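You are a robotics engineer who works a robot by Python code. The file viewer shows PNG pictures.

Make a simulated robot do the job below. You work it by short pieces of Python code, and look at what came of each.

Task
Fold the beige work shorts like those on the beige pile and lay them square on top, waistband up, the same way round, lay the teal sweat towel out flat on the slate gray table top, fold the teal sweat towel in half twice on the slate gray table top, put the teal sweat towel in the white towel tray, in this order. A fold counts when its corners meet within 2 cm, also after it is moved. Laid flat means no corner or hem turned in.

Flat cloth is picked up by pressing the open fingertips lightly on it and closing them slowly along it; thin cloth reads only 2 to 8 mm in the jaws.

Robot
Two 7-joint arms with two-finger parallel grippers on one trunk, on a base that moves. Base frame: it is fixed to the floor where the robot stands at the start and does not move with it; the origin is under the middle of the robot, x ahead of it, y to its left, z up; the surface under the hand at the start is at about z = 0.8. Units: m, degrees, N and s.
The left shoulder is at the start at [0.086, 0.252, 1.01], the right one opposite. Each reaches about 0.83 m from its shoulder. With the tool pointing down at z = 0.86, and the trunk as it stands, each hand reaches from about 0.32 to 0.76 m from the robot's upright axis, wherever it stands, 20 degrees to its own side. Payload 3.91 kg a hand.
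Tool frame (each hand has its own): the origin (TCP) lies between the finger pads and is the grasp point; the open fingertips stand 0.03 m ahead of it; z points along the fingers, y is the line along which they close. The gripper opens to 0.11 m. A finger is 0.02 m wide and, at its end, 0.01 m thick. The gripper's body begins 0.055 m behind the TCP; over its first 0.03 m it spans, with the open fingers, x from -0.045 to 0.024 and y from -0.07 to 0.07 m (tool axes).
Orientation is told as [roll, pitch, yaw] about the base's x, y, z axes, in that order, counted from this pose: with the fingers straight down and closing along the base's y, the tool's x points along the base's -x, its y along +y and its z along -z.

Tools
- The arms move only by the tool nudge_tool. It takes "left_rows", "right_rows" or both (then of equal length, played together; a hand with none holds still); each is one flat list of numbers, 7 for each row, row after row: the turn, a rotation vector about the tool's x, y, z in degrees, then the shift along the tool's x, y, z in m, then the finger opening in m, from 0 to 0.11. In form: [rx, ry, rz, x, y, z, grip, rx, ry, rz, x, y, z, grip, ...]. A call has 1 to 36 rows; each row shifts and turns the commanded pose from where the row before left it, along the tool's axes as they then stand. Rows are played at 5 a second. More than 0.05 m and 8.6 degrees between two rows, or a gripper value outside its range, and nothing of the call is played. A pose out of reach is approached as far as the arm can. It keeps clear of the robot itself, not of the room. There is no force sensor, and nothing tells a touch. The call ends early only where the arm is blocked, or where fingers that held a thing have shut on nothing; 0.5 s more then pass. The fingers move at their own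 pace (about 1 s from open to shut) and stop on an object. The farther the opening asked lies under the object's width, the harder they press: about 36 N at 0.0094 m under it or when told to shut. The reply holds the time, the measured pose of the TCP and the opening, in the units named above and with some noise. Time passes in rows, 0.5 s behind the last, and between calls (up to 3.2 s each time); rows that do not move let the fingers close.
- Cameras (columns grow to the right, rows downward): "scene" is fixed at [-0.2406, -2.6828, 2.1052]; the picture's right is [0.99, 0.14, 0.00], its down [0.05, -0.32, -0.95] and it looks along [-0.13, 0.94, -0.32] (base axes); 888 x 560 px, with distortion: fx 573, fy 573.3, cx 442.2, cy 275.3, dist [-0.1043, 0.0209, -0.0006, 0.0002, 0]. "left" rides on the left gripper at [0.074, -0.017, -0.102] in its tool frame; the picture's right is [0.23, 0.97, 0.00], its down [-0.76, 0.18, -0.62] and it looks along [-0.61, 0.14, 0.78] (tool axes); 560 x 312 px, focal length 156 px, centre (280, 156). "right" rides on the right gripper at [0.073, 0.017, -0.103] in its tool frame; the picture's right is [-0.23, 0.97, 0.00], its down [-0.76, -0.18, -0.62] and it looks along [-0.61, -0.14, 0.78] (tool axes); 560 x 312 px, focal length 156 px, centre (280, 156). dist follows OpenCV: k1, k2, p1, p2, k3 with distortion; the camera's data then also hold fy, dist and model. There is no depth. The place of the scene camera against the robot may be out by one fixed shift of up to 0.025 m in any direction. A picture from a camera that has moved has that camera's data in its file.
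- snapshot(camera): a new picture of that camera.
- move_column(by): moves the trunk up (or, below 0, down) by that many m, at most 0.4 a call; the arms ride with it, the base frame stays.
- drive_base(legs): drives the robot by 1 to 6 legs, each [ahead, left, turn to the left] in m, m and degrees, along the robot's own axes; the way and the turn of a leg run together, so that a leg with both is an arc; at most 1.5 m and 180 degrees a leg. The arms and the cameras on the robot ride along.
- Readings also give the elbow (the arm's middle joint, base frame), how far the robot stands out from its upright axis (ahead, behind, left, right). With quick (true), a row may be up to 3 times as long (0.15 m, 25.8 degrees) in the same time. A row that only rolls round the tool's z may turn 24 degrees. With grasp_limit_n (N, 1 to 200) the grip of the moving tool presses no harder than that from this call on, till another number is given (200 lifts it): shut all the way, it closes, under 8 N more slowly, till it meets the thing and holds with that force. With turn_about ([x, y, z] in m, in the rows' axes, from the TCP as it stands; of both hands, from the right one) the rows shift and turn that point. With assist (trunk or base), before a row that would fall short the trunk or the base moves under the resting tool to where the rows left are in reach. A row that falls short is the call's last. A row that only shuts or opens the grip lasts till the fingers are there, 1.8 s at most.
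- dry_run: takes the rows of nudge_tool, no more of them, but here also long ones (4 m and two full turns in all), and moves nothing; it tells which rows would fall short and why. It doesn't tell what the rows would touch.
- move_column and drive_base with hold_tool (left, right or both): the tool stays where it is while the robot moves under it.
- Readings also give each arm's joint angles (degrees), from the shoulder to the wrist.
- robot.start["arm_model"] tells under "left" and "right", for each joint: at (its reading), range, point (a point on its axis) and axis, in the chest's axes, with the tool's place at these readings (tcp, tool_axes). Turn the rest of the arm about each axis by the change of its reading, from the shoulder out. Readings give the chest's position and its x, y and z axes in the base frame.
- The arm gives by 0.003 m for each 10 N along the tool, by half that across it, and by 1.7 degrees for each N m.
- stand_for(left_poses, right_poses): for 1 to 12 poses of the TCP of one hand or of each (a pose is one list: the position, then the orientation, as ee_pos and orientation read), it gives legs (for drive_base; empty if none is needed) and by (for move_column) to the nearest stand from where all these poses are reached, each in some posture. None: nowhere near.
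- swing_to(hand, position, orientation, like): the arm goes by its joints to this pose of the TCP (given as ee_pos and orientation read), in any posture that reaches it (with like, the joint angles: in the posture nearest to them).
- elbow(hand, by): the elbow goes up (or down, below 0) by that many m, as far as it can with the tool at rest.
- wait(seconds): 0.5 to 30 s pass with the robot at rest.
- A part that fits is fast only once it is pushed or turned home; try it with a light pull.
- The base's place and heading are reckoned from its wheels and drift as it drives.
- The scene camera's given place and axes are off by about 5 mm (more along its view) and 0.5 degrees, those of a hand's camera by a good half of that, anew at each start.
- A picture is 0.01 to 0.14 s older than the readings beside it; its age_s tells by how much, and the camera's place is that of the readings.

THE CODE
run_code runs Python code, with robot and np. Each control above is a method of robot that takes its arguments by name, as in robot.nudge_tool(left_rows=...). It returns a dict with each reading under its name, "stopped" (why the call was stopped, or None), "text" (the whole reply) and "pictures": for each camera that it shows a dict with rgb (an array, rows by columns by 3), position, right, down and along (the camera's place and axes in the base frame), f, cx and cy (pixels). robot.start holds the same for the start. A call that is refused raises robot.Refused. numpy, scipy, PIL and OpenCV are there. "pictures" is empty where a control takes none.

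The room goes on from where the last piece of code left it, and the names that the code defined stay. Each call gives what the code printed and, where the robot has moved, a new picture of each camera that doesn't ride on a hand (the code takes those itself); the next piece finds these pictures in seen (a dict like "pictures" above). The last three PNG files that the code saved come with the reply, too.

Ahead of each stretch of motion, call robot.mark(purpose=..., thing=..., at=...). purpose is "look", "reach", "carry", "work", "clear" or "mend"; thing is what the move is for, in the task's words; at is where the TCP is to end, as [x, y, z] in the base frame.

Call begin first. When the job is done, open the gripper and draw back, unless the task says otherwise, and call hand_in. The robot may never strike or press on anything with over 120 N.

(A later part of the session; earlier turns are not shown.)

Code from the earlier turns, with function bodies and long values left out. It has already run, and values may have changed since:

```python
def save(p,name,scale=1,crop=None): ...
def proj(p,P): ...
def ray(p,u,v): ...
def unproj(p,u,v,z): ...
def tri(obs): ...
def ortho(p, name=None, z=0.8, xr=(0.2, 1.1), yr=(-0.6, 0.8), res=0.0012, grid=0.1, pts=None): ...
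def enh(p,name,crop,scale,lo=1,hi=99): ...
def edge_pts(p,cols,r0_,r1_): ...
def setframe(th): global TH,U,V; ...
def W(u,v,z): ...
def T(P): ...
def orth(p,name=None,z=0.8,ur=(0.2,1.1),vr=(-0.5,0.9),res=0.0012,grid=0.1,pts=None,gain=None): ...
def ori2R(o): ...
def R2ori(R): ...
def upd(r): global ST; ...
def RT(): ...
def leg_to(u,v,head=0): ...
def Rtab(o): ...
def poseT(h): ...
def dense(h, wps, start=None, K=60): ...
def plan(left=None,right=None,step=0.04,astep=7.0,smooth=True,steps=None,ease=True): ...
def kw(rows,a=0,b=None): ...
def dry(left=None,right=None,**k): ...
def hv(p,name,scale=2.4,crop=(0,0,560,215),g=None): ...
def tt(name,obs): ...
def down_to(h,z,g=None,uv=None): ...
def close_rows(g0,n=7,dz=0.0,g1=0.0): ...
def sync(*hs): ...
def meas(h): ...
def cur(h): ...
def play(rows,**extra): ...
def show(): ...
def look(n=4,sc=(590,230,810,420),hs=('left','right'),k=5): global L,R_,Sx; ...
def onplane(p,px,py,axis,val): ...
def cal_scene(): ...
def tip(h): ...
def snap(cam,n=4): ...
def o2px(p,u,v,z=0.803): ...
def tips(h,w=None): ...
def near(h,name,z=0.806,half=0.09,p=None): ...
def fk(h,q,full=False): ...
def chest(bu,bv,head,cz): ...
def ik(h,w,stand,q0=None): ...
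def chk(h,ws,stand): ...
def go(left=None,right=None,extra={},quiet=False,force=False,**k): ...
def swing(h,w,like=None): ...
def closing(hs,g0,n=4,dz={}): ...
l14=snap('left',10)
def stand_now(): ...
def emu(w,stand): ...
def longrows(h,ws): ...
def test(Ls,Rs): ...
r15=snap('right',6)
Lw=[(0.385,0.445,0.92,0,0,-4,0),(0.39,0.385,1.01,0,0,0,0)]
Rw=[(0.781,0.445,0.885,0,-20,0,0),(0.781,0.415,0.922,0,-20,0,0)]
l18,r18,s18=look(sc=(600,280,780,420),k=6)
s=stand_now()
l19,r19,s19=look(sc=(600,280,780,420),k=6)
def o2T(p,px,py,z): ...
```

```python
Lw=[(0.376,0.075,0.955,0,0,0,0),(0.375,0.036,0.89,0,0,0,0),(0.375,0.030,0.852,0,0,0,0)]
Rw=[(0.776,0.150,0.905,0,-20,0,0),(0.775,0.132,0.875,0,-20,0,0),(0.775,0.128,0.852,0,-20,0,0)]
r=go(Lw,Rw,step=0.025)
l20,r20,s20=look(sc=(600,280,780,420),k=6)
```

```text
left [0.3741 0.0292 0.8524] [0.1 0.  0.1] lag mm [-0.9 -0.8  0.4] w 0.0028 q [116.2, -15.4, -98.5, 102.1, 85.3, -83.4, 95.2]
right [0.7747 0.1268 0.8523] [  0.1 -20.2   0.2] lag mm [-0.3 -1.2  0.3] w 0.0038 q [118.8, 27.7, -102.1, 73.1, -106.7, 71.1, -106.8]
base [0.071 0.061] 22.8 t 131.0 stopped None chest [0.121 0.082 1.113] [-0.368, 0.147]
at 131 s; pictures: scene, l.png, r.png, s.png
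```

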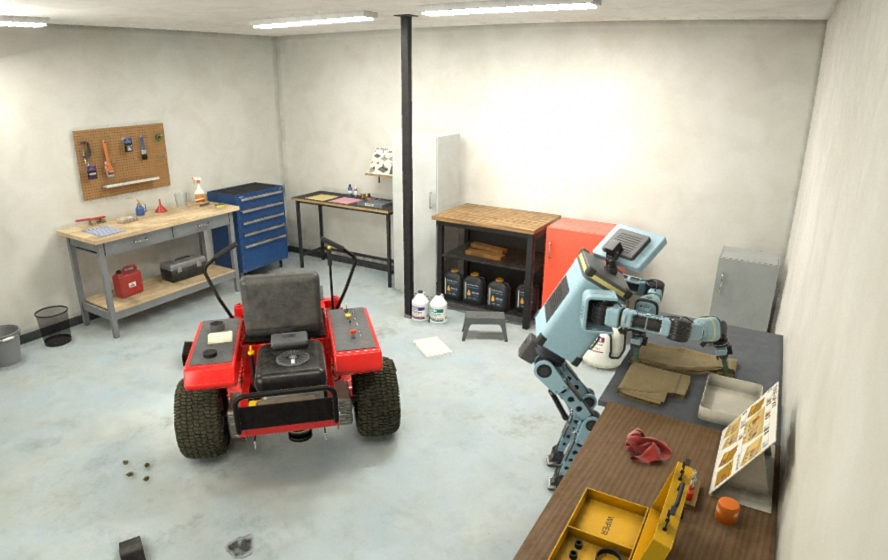

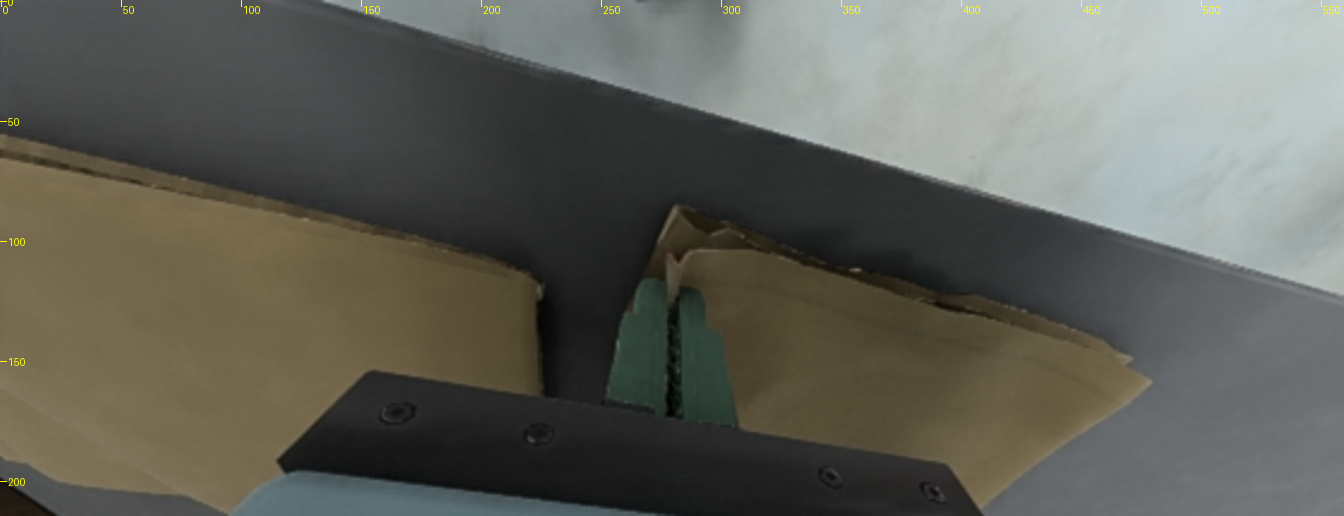

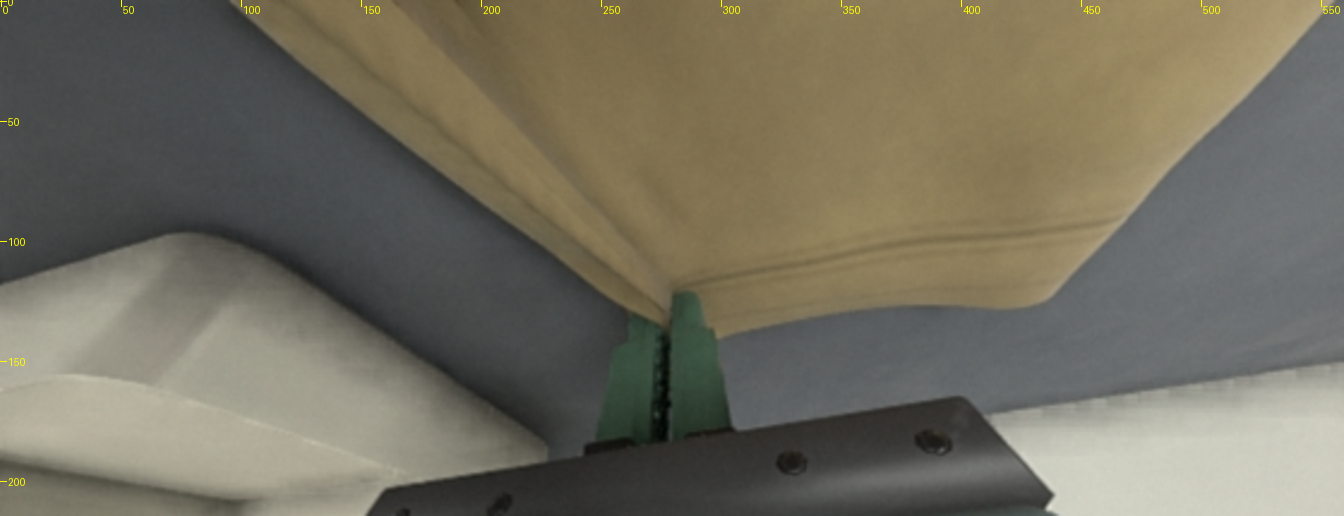

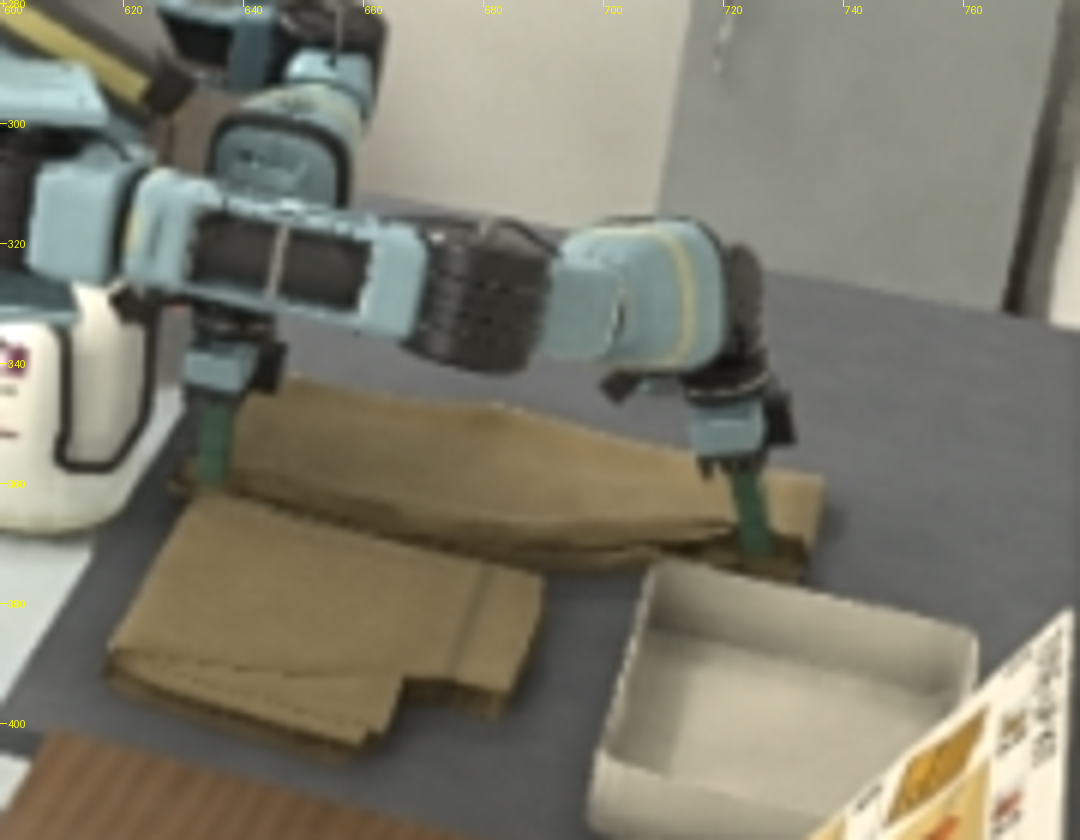

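```python
Lw=[(0.364,0.030,0.846,0,0,0,0)]
Rw=[(0.766,0.127,0.847,0,-20,0,0)]
r=go(Lw,Rw,step=0.02,quiet=True)
robot.mark(purpose='clear',thing='beige work shorts',at=W(0.38,0.035,0.93).tolist())
play({'left':np.array([[0,0,0,0,0,0,0.035]],float),'right':np.array([[0,0,0,0,0,0,0.04]],float)})
Lw=[(0.368,0.031,0.90,0,0,0,0.04),(0.43,0.20,1.01,0,0,0,0.07)]
Rw=[(0.757,0.126,0.90,0,-20,0,0.045),(0.68,0.06,1.01,0,-8,0,0.07)]
r=go(Lw,Rw); sync()
l21,r21,s21=look(sc=(600,280,780,420),k=6)
orth(l21,'l.png',z=0.812,ur=(0.30,0.72),vr=(-0.1,0.4),res=0.0005,grid=0.02,gain=(30,190))
orth(r21,'r.png',z=0.812,ur=(0.55,0.88),vr=(-0.1,0.4),res=0.0005,grid=0.02,gain=(30,190))
```

```text
left [0.4294 0.1993 1.0104] [ 0.1  0.1 -0.1] lag mm [-0.6 -0.7  0.4] w 0.0711 q [125.5, 11.6, -78.8, 109.0, 99.7, -99.9, 75.7]
right [0.68   0.0585 1.0103] [ 0.2 -7.9  0. ] lag mm [-0.  -1.5  0.3] w 0.0711 q [134.2, 42.8, -94.3, 95.8, -86.4, 92.5, -104.6]
base [0.071 0.061] 22.8 t 135.0 stopped None chest [0.121 0.082 1.113] [-0.368, 0.147]
at 135 s; pictures: scene, s.png, l.png, r.png
```

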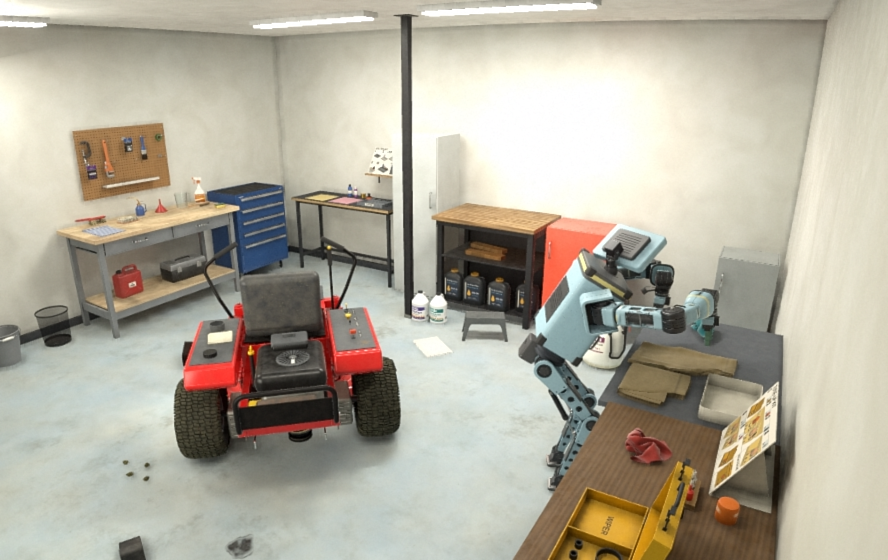

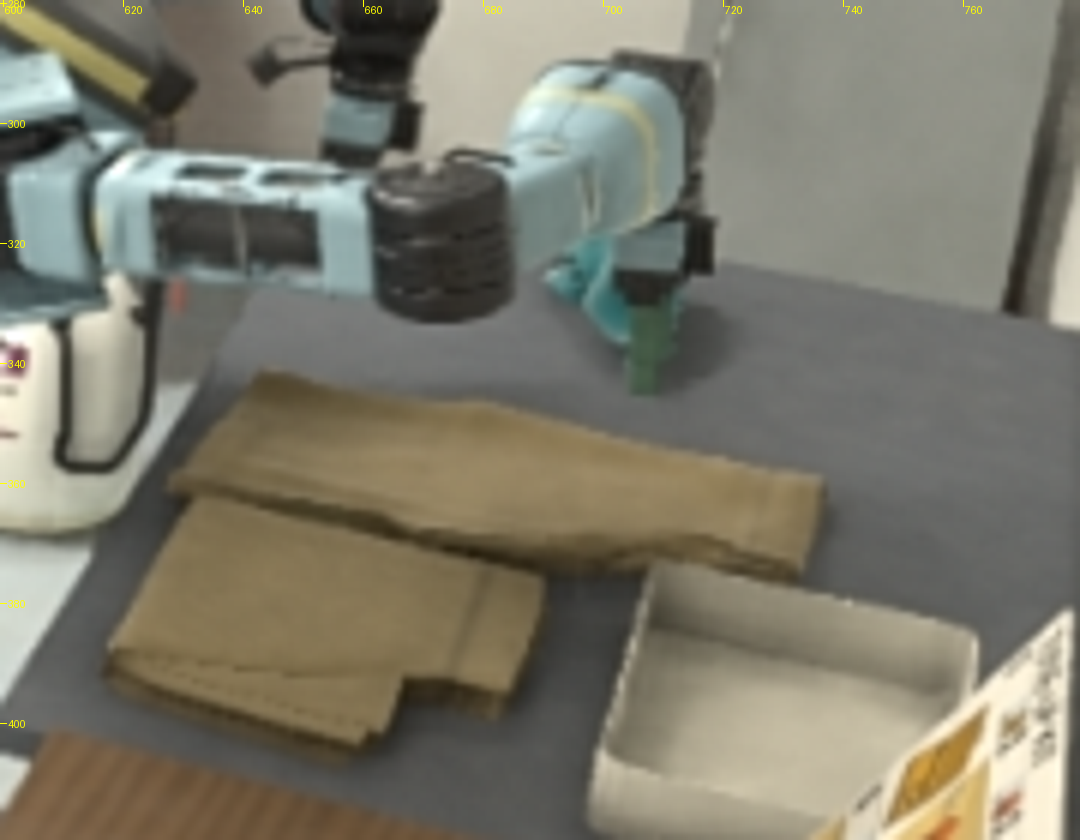

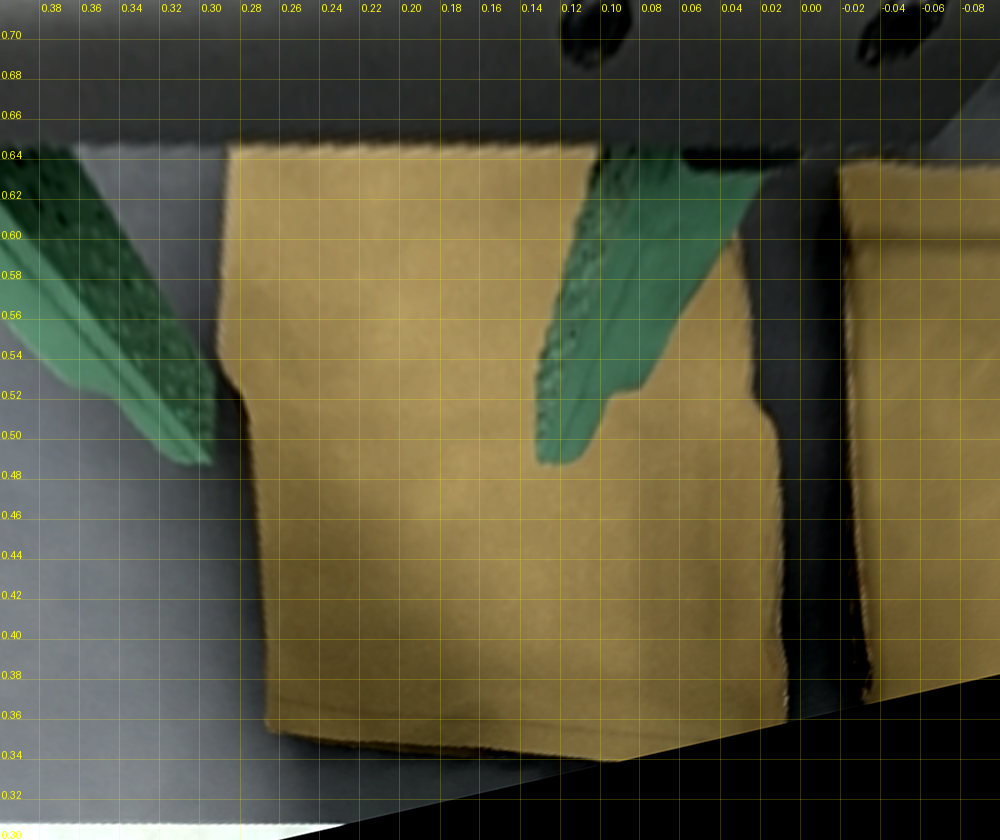

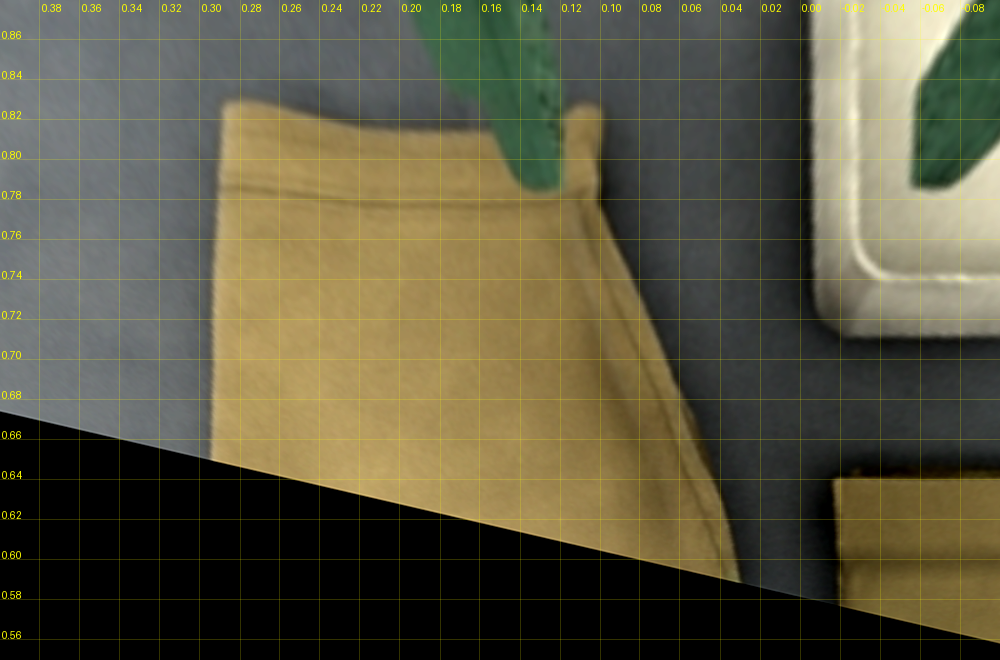

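```python
for bu in(-0.08,-0.12):
    s1=(bu,0.16,0); s2=(bu,-0.155,0)
    L1=[(0.548,0.285,0.90,-8,0,0),(0.548,0.285,0.832,-8,0,0),(0.55,0.265,1.14,0,-12,0)]
    R1=[(0.545,0.037,0.90,8,0,0),(0.545,0.037,0.832,8,0,0),(0.55,0.057,1.14,0,-12,0)]
    L2=[(0.62,-0.05,1.12,0,-30,0),(0.48,-0.05,0.98,0,-45,0),(0.365,-0.05,0.865,0,-60,0)]
    R2=[(0.62,-0.258,1.12,0,-30,0),(0.48,-0.258,0.98,0,-45,0),(0.365,-0.258,0.865,0,-60,0)]
    print(s1,test([emu(w,s1) for w in L1]+[emu(w,s2) for w in L2],[emu(w,s1) for w in R1]+[emu(w,s2) for w in R2]))
    chk('left',L1[1:],(*s1,1.113));chk('left',L2,(*s2,1.113));chk('right',R1[1:],(*s1,1.113));chk('right',R2,(*s2,1.113))
```

```text
(-0.08, 0.16, 0) every row is in reach
   left [0.548, 0.285, 0.832, -8.0, 0.0, 0.0] OK  [107, 20, -88, 62, 88, -80, 42] elb [0.3  0.5  1.05] wr [0.55 0.31 1.02]
   left [0.55, 0.265, 1.14, 0.0, -12.0, 0.0] OK  [136, 13, -83, 58, 91, -101, 45] elb [0.3  0.46 1.22] wr [0.51 0.27 1.33]
   left [0.62, -0.05, 1.12, 0.0, -30.0, 0.0] OK  [134, 13, -86, 58, 78, -84, 45] elb [0.3  0.14 1.2 ] wr [ 0.52 -0.05  1.28]
   left [0.48, -0.05, 0.98, 0.0, -45.0, 0.0] OK  [119, 33, -90, 116, 47, -85, 85] elb [0.28 0.25 1.11] wr [ 0.35 -0.05  1.11]
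   left [0.365, -0.05, 0.865, 0.0, -60.0, 0.0] OK  [102, 31, -108, 136, 5, -102, 107] elb [0.27 0.24 1.02] wr [ 0.2  -0.05  0.96]
   right [0.545, 0.037, 0.832, 8.0, 0.0, 0.0] OK  [108, 20, -90, 63, -90, 78, -137] elb [ 0.3  -0.18  1.06] wr [0.55 0.01 1.02]
   right [0.55, 0.057, 1.14, 0.0, -12.0, 0.0] OK  [137, 13, -85, 57, -87, 100, -135] elb [ 0.29 -0.14  1.22] wr [0.51 0.06 1.33]
   right [0.62, -0.258, 1.12, 0.0, -30.0, 0.0] OK  [135, 13, -88, 58, -100, 83, -135] elb [ 0.3  -0.45  1.2 ] wr [ 0.53 -0.26  1.28]
   right [0.48, -0.258, 0.98, 0.0, -45.0, 0.0] OK  [121, 32, -92, 116, -132, 84, -94] elb [ 0.28 -0.56  1.12] wr [ 0.35 -0.26  1.11]
   right [0.365, -0.258, 0.865, 0.0, -60.0, 0.0] OK  [125, 19, -130, 135, -162, 96, -48] elb [ 0.31 -0.49  1.13] wr [ 0.2  -0.26  0.96]
(-0.12, 0.16, 0) every row is in reach
   left [0.548, 0.285, 0.832, -8.0, 0.0, 0.0] OK  [108, 11, -86, 43, 89, -81, 31] elb [0.27 0.45 1.05] wr [0.55 0.31 1.02]
   left [0.55, 0.265, 1.14, 0.0, -12.0, 0.0] OK  [136, 4, -84, 37, 89, -100, 33] elb [0.26 0.41 1.22] wr [0.51 0.27 1.33]
   left [0.62, -0.05, 1.12, 0.0, -30.0, 0.0] OK  [133, 4, -87, 37, 80, -80, 33] elb [0.26 0.09 1.2 ] wr [ 0.52 -0.05  1.28]
   left [0.48, -0.05, 0.98, 0.0, -45.0, 0.0] OK  [118, 31, -89, 107, 47, -81, 80] elb [0.25 0.24 1.11] wr [ 0.35 -0.05  1.11]
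   left [0.365, -0.05, 0.865, 0.0, -60.0, 0.0] OK  [101, 33, -104, 129, 6, -95, 102] elb [0.23 0.25 1.02] wr [ 0.2  -0.05  0.96]
   right [0.545, 0.037, 0.832, 8.0, 0.0, 0.0] OK  [108, 12, -88, 44, -89, 80, -148] elb [ 0.27 -0.13  1.06] wr [0.55 0.01 1.02]
   right [0.55, 0.057, 1.14, 0.0, -12.0, 0.0] OK  [137, 4, -86, 37, -89, 99, -147] elb [ 0.26 -0.08  1.22] wr [0.51 0.06 1.33]
   right [0.62, -0.258, 1.12, 0.0, -30.0, 0.0] OK  [134, 4, -89, 37, -98, 80, -146] elb [ 0.26 -0.4   1.2 ] wr [ 0.53 -0.26  1.28]
   right [0.48, -0.258, 0.98, 0.0, -45.0, 0.0] OK  [119, 31, -91, 107, -132, 80, -99] elb [ 0.25 -0.55  1.12] wr [ 0.35 -0.26  1.11]
   right [0.365, -0.258, 0.865, 0.0, -60.0, 0.0] OK  [126, 21, -129, 129, -162, 89, -52] elb [ 0.26 -0.51  1.13] wr [ 0.2  -0.26  0.96]
at 135 s; pictures: scene
```

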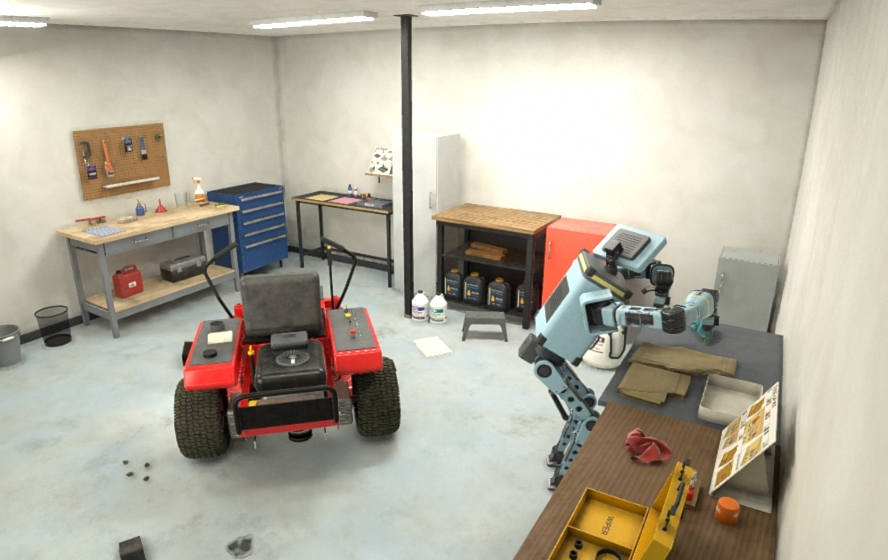

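```python
robot.mark(purpose='reach',thing='beige work shorts',at=W(0.548,0.285,0.832).tolist())
r=upd(robot.drive_base(legs=[leg_to(-0.09,0.16,0)])); sync(); show()
l22=snap('left',6);r22=snap('right',6)
r=go([(0.43,0.27,0.99,-2,0,0,0.06)],[(0.43,0.03,0.99,2,0,0,0.06)]); sync()
l23=snap('left',6);r23=snap('right',6); s23=snap('scene',6)
orth(l23,'l.png',z=0.812,ur=(0.30,0.72),vr=(-0.1,0.4),res=0.0005,grid=0.02,gain=(30,190))
orth(r23,'r.png',z=0.812,ur=(0.30,0.72),vr=(-0.35,0.35),res=0.0005,grid=0.02,gain=(30,190))
orth(l22,'s.png',z=0.812,ur=(0.30,0.72),vr=(-0.35,0.35),res=0.0005,grid=0.02,gain=(30,190))
```

```text
left [0.2906 0.1504 1.0104] [  0.2   0.  -23. ] lag mm [0. 0. 0.] w 0.0711 q [125.5, 11.6, -78.8, 109.0, 99.7, -99.9, 75.7]
right [ 0.4666 -0.0764  1.0105] [  0.2  -8.  -22.8] lag mm [0. 0. 0.] w 0.0711 q [134.2, 42.8, -94.3, 95.8, -86.4, 92.5, -104.6]
base [-0.09   0.163] -0.1 t 137.2 stopped None chest [-0.039  0.163  1.113] [-0.368, 0.147]
left [0.4307 0.2702 0.9895] [-2.1  0.4  0.1] lag mm [ 0.7  0.2 -0.5] w 0.0598 q [121.9, 27.6, -80.3, 94.1, 94.1, -98.9, 67.2]
right [0.4305 0.03   0.9896] [ 2.2  0.2 -0. ] lag mm [ 0.5  0.  -0.4] w 0.0609 q [129.4, 32.1, -90.5, 96.1, -80.0, 91.9, -115.6]
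base [-0.09   0.163] -0.1 t 138.7 stopped None chest [-0.039  0.162  1.113] [-0.368, 0.147]
at 139 s; pictures: scene, l.png, r.png, s.png
```

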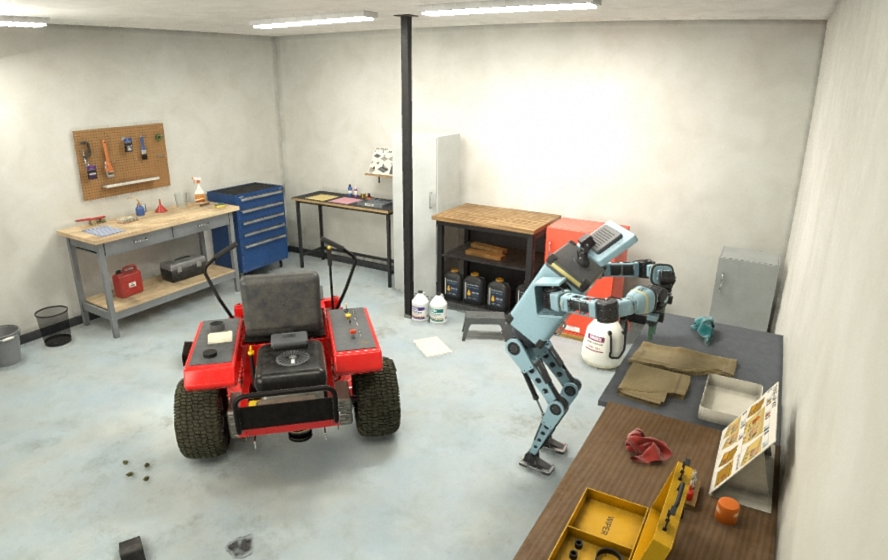

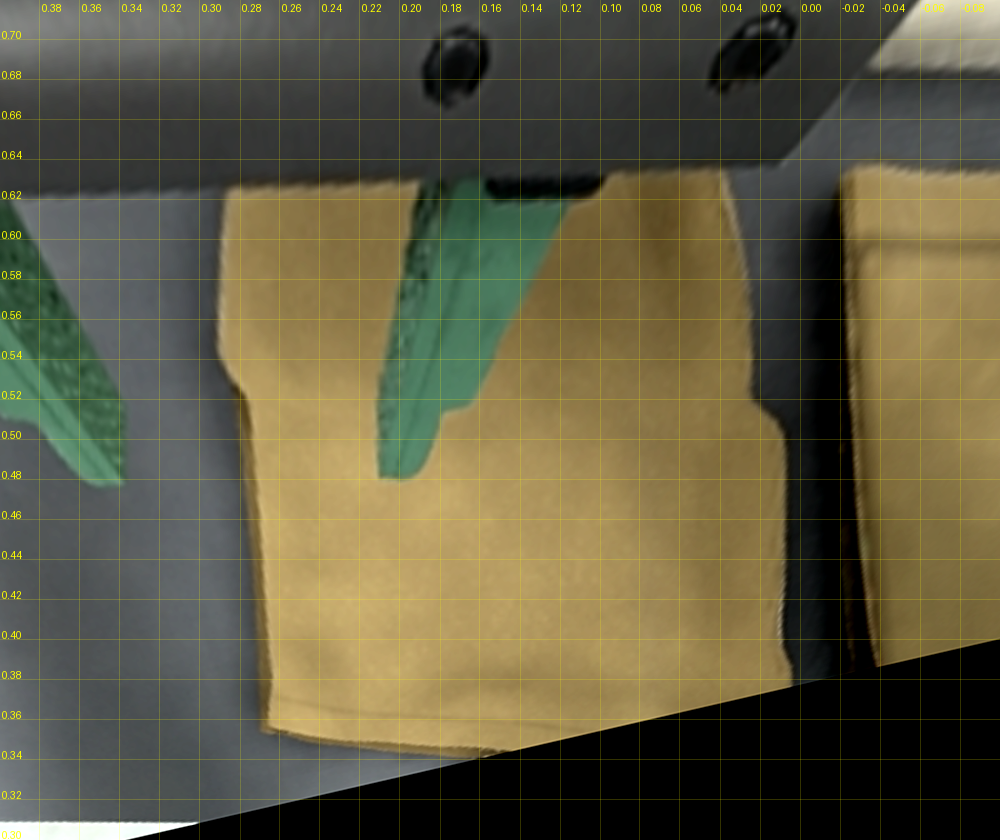

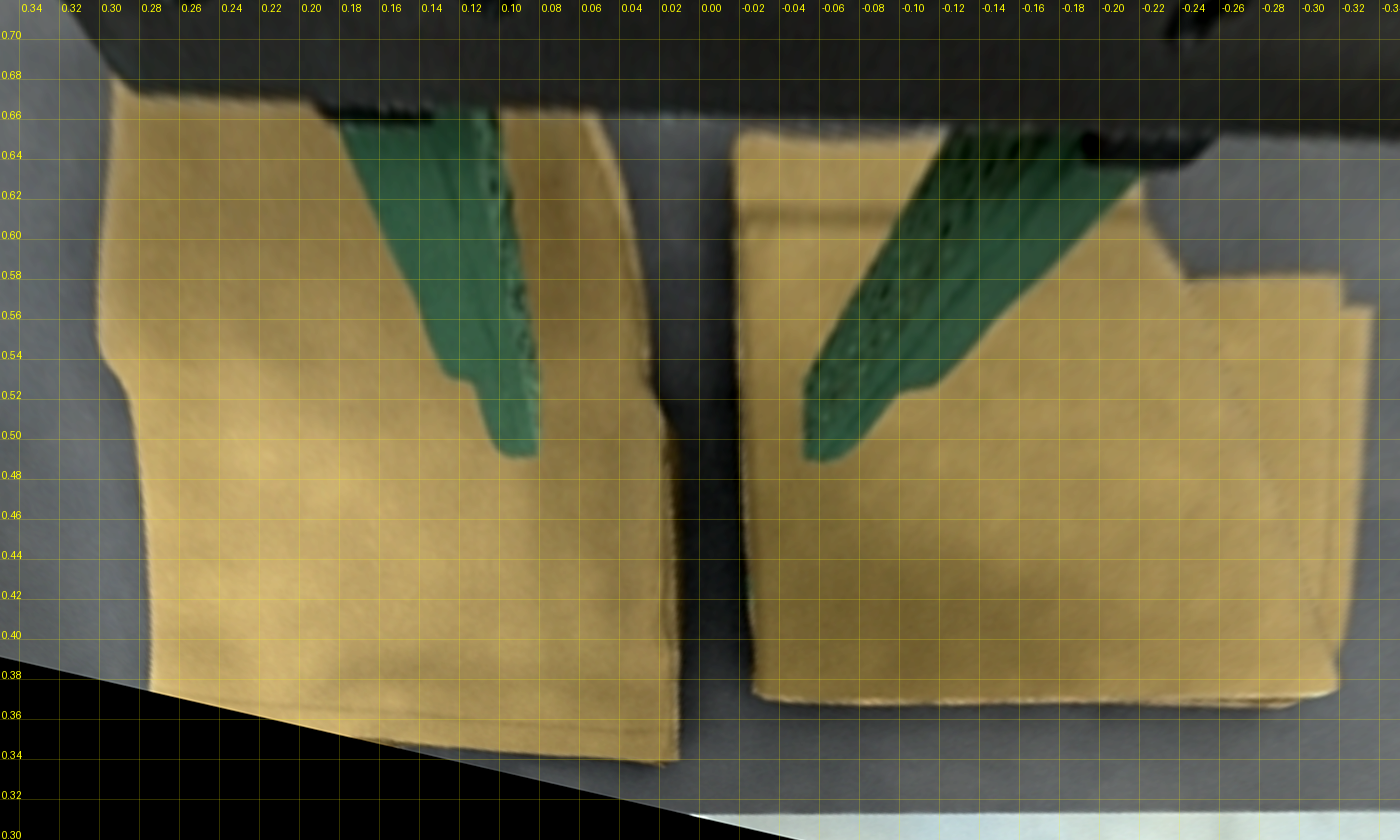

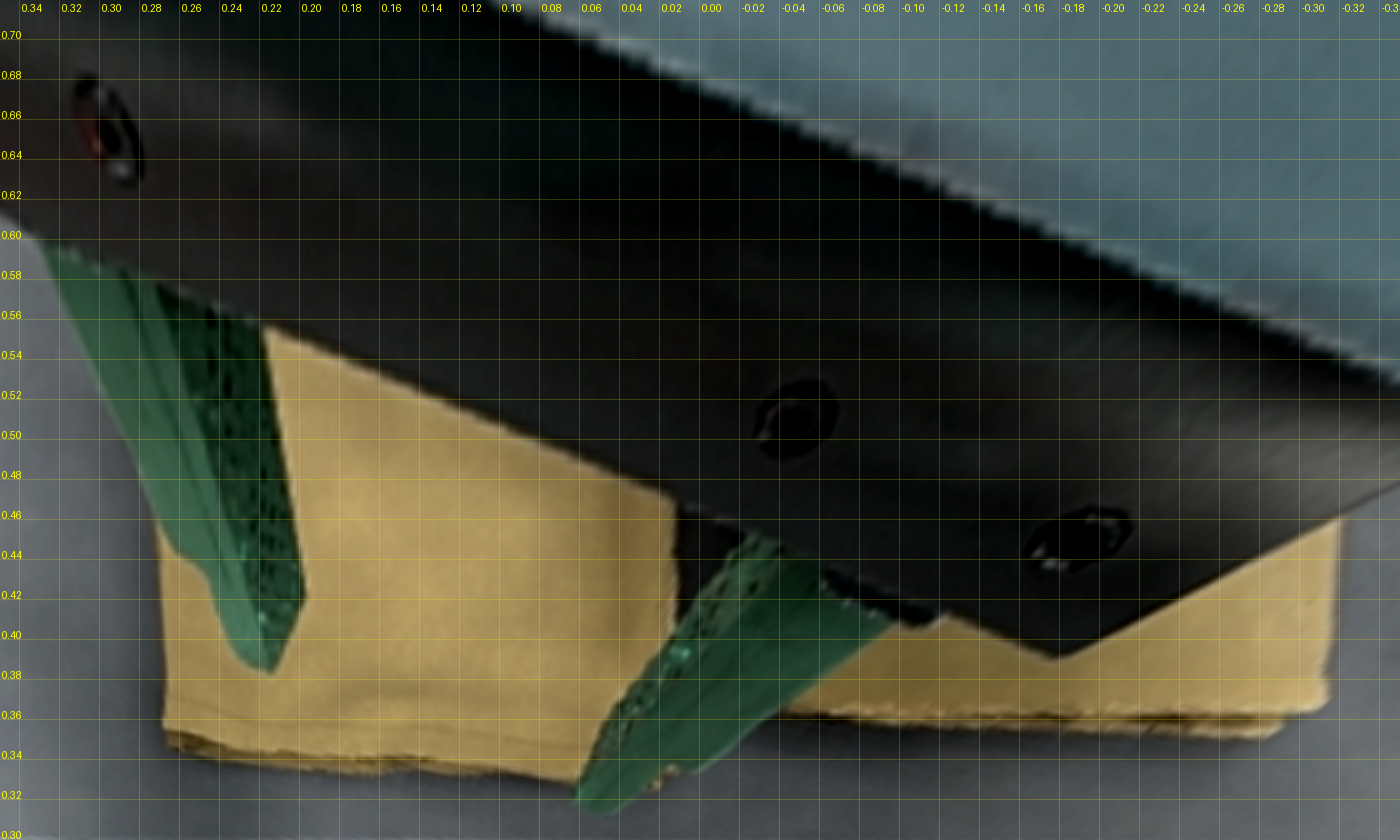

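```python
Lw=[(0.535,0.287,0.90,-7,0,2,0.058),(0.554,0.287,0.85,-8,0,3,0.058),(0.554,0.287,0.833,-8,0,3,0.058)]
Rw=[(0.525,0.036,0.90,7,0,2,0.058),(0.540,0.036,0.853,8,0,3,0.058),(0.540,0.036,0.836,8,0,3,0.058)]
r=go(Lw,Rw,steps=[0.04,0.025,0.01])
l24=snap('left');r24=snap('right');hv(l24,'l.png',4,(140,30,420,190));hv(r24,'r.png',4,(140,30,420,190))
```

```text
left [0.5547 0.2869 0.8338] [-7.8 -0.4  2.6] lag mm [ 0.7 -0.1  0.8] w 0.0598 q [108.1, 17.6, -83.1, 58.0, 84.6, -81.6, 42.0]
right [0.54   0.0352 0.8365] [ 7.6 -0.2  2.6] lag mm [ 0.  -0.8  0.5] w 0.0577 q [113.6, 20.4, -94.2, 63.3, -86.4, 76.9, -140.3]
base [-0.09   0.163] -0.1 t 140.8 stopped None chest [-0.039  0.163  1.114] [-0.368, 0.147]
at 141 s; pictures: scene, l.png, r.png
```

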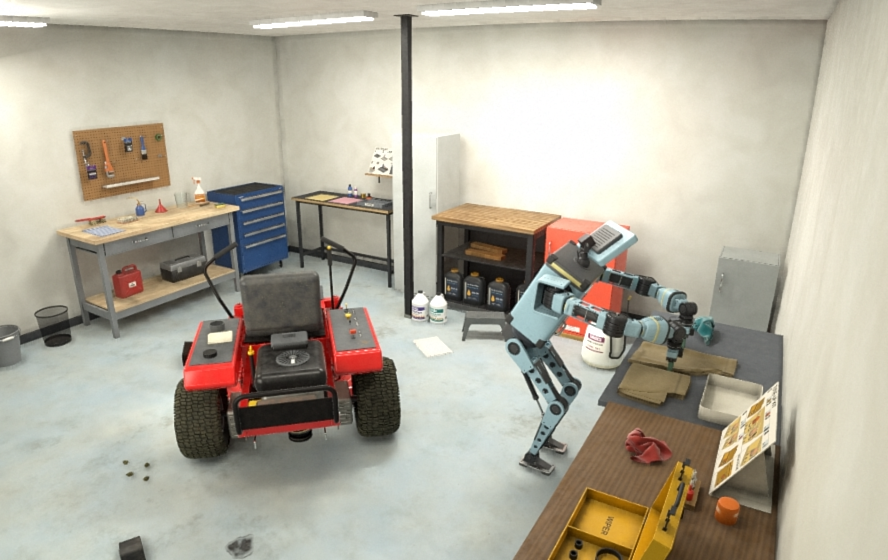

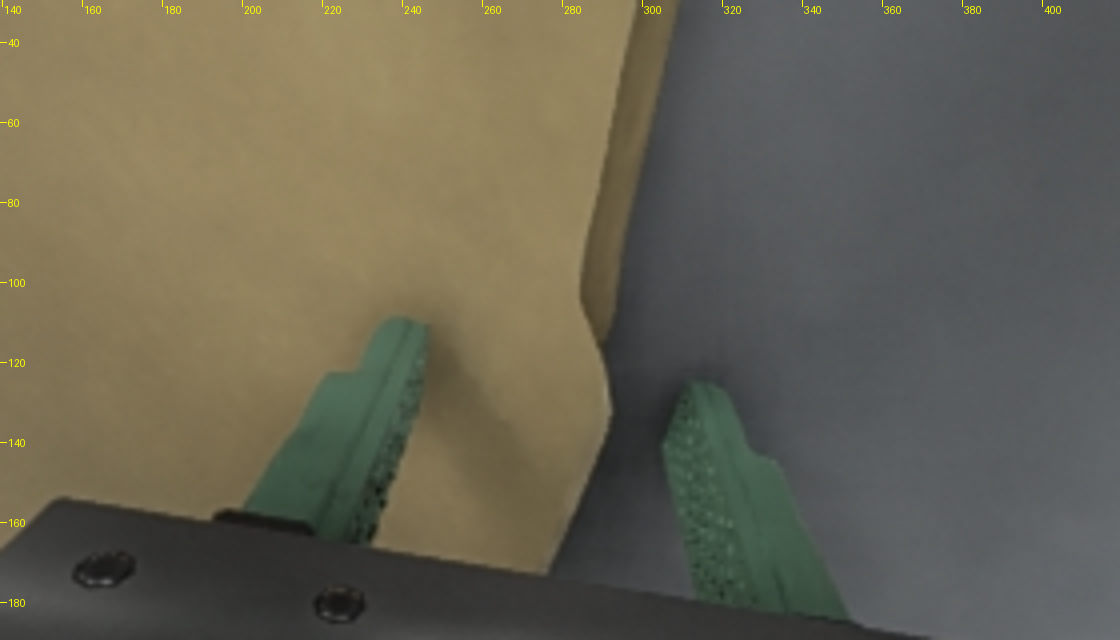

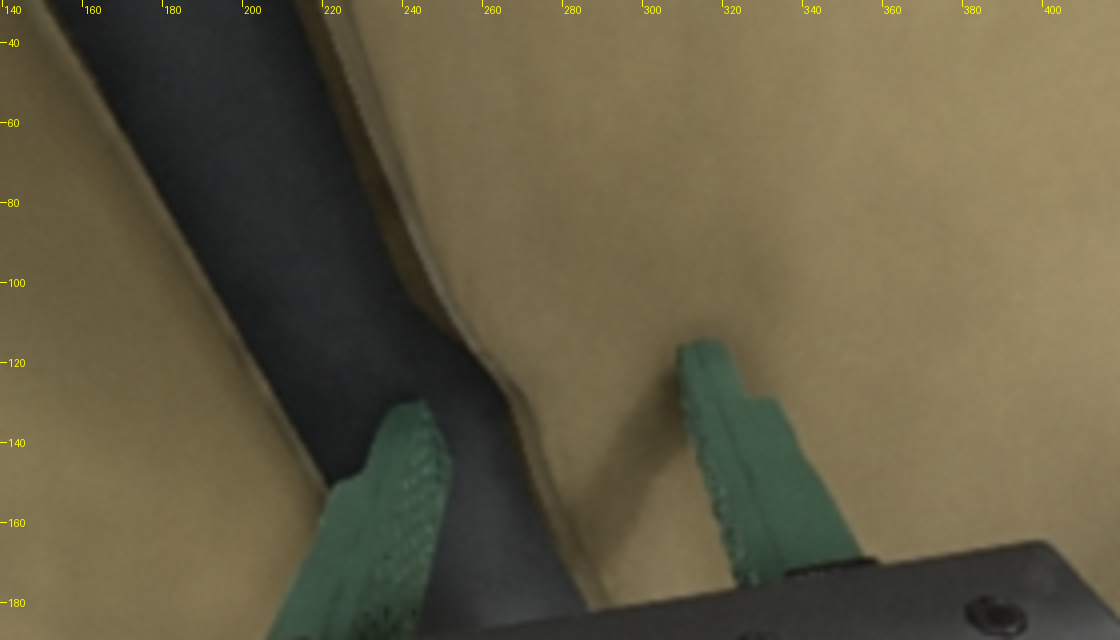

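```python
play({h:np.array([[0,0,0,0,0,0.003,0.058]],float) for h in('left','right')}); show()
def scoop(sign,w0,w1=0.014,n=10,frac=0.5,final=0.0):
    # sign: direction along tool y in which the hand follows (toward the resting finger)
    ws=np.linspace(w0,w1,n+1); rows=[[0,0,0,0,sign*frac*(ws[i]-ws[i+1]),0,ws[i+1]] for i in range(n)]
    rows.append([0,0,0,0,0,0,final]); return np.array(rows,float)
```

```text
left [0.5541 0.2857 0.831 ] [-7.9 -0.4  2.6] lag mm [ 0.1 -0.8  1. ] w 0.0598 q [107.8, 17.4, -83.1, 57.8, 84.4, -81.3, 42.0]
right [0.5398 0.0353 0.8365] [ 7.6 -0.1  3. ] lag mm [-0.2 -1.2  3.5] w 0.0577 q [113.5, 20.2, -94.1, 62.9, -86.3, 77.1, -141.0]
base [-0.09   0.163] -0.1 t 141.5 stopped None chest [-0.04   0.163  1.114] [-0.368, 0.147]
at 141 s; pictures: scene
```

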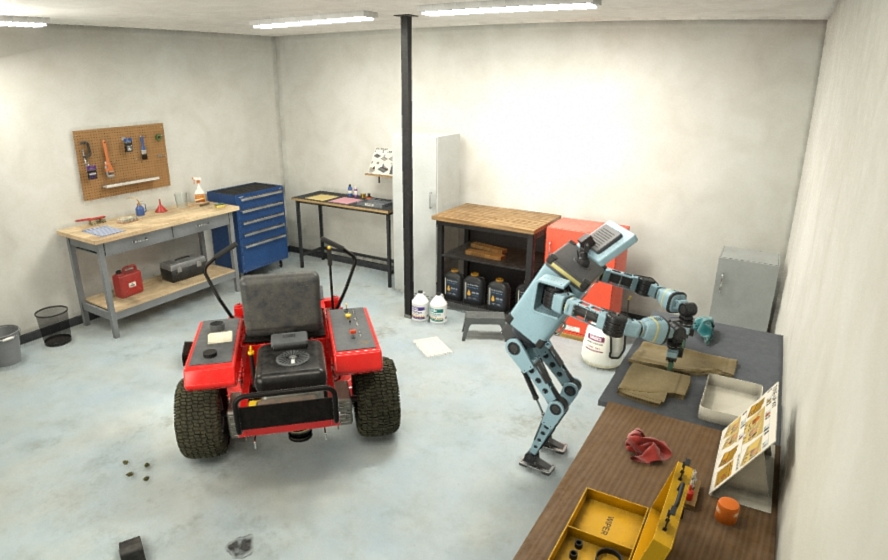

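```python
a=np.vstack([[0,0,0,0,0,0.0025,0.058],[0,0,0,0,0,0.0003,0.058],scoop(-1,0.058)]); b=np.vstack([[0,0,0,0,0,-0.0003,0.058],[0,0,0,0,0,-0.0003,0.058],scoop(1,0.058)])
play({'left':a,'right':b}); show()
l24=snap('left');r24=snap('right');hv(l24,'l.png',4,(140,30,420,190));hv(r24,'r.png',4,(140,30,420,190))
```

```text
left [0.5559 0.2638 0.8333] [-7.9 -0.5  2.6] lag mm [ 0.7 -0.7  3. ] w 0.0073 q [108.0, 14.2, -82.8, 55.5, 83.8, -81.5, 42.9]
right [0.5389 0.0572 0.8377] [ 7.6 -0.1  2.8] lag mm [ 0.1 -0.9  1. ] w 0.0046 q [113.6, 17.5, -94.0, 61.8, -86.5, 77.2, -139.2]
base [-0.09   0.163] -0.1 t 149.9 stopped None chest [-0.04   0.163  1.114] [-0.368, 0.147]
at 150 s; pictures: scene, l.png, r.png
```

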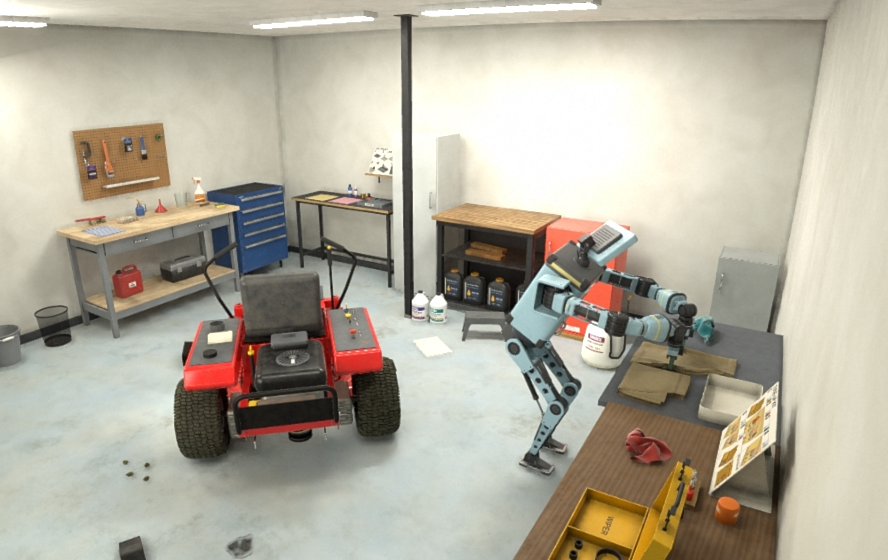

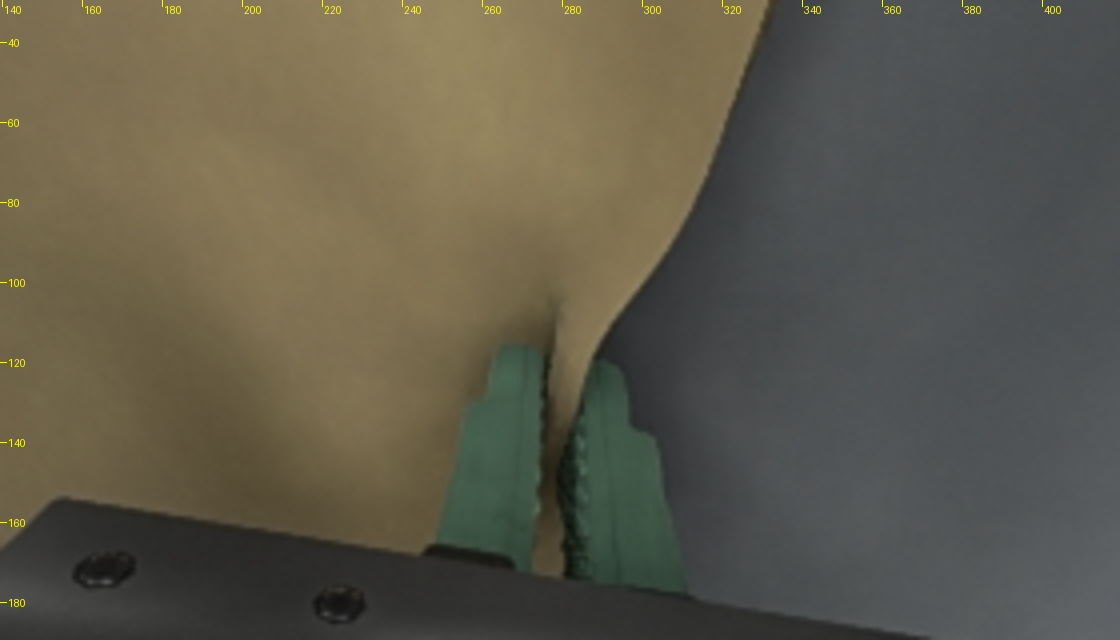

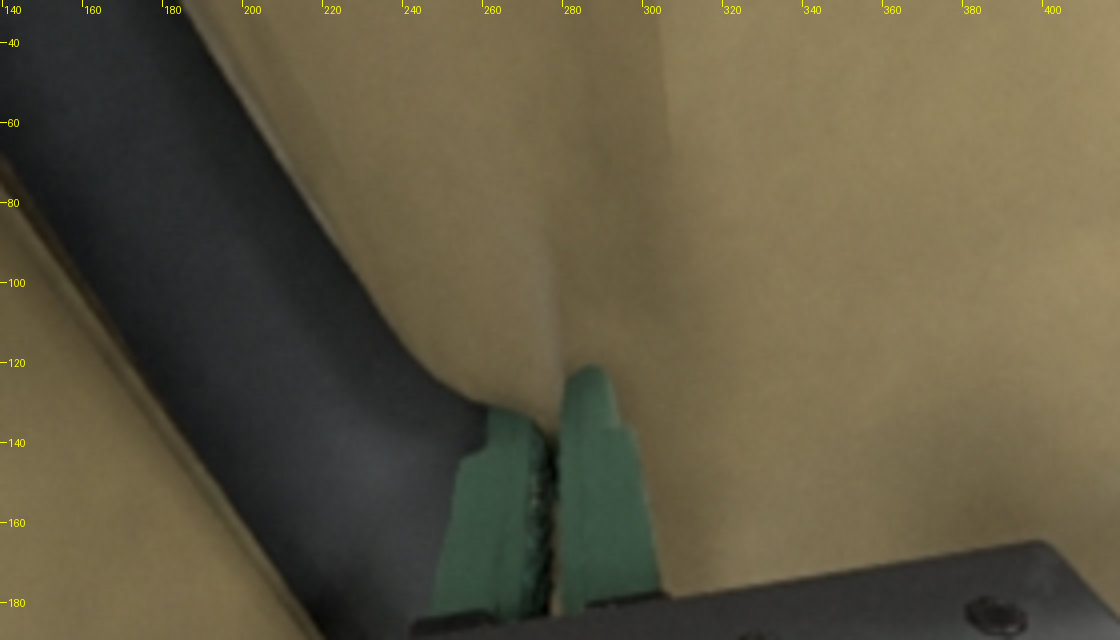

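```python
robot.mark(purpose='work',thing='beige work shorts',at=W(0.555,0.265,1.13).tolist())
r=go([(0.555,0.265,0.90,-6,0,3,0)],[(0.539,0.056,0.903,6,0,3,0)],step=0.02)
l25=snap('left');r25=snap('right');s25=snap('scene',8);hv(l25,'l.png');hv(r25,'r.png');hv(s25,'s.png',9,(615,325,745,400),g=(20,180))
```

```text
left [0.5549 0.2637 0.9017] [-6.1 -0.4  2.7] lag mm [-0.1 -1.3  1.7] w 0.0038 q [114.6, 14.5, -82.6, 57.6, 86.7, -88.1, 45.3]
right [0.54   0.0558 0.9035] [ 5.9 -0.1  2.9] lag mm [ 1.  -0.2  0.5] w 0.0046 q [119.5, 17.8, -92.3, 63.5, -84.7, 83.8, -137.5]
base [-0.09   0.163] -0.1 t 151.1 stopped None chest [-0.04   0.162  1.114] [-0.368, 0.147]
at 151 s; pictures: scene, l.png, r.png, s.png
```

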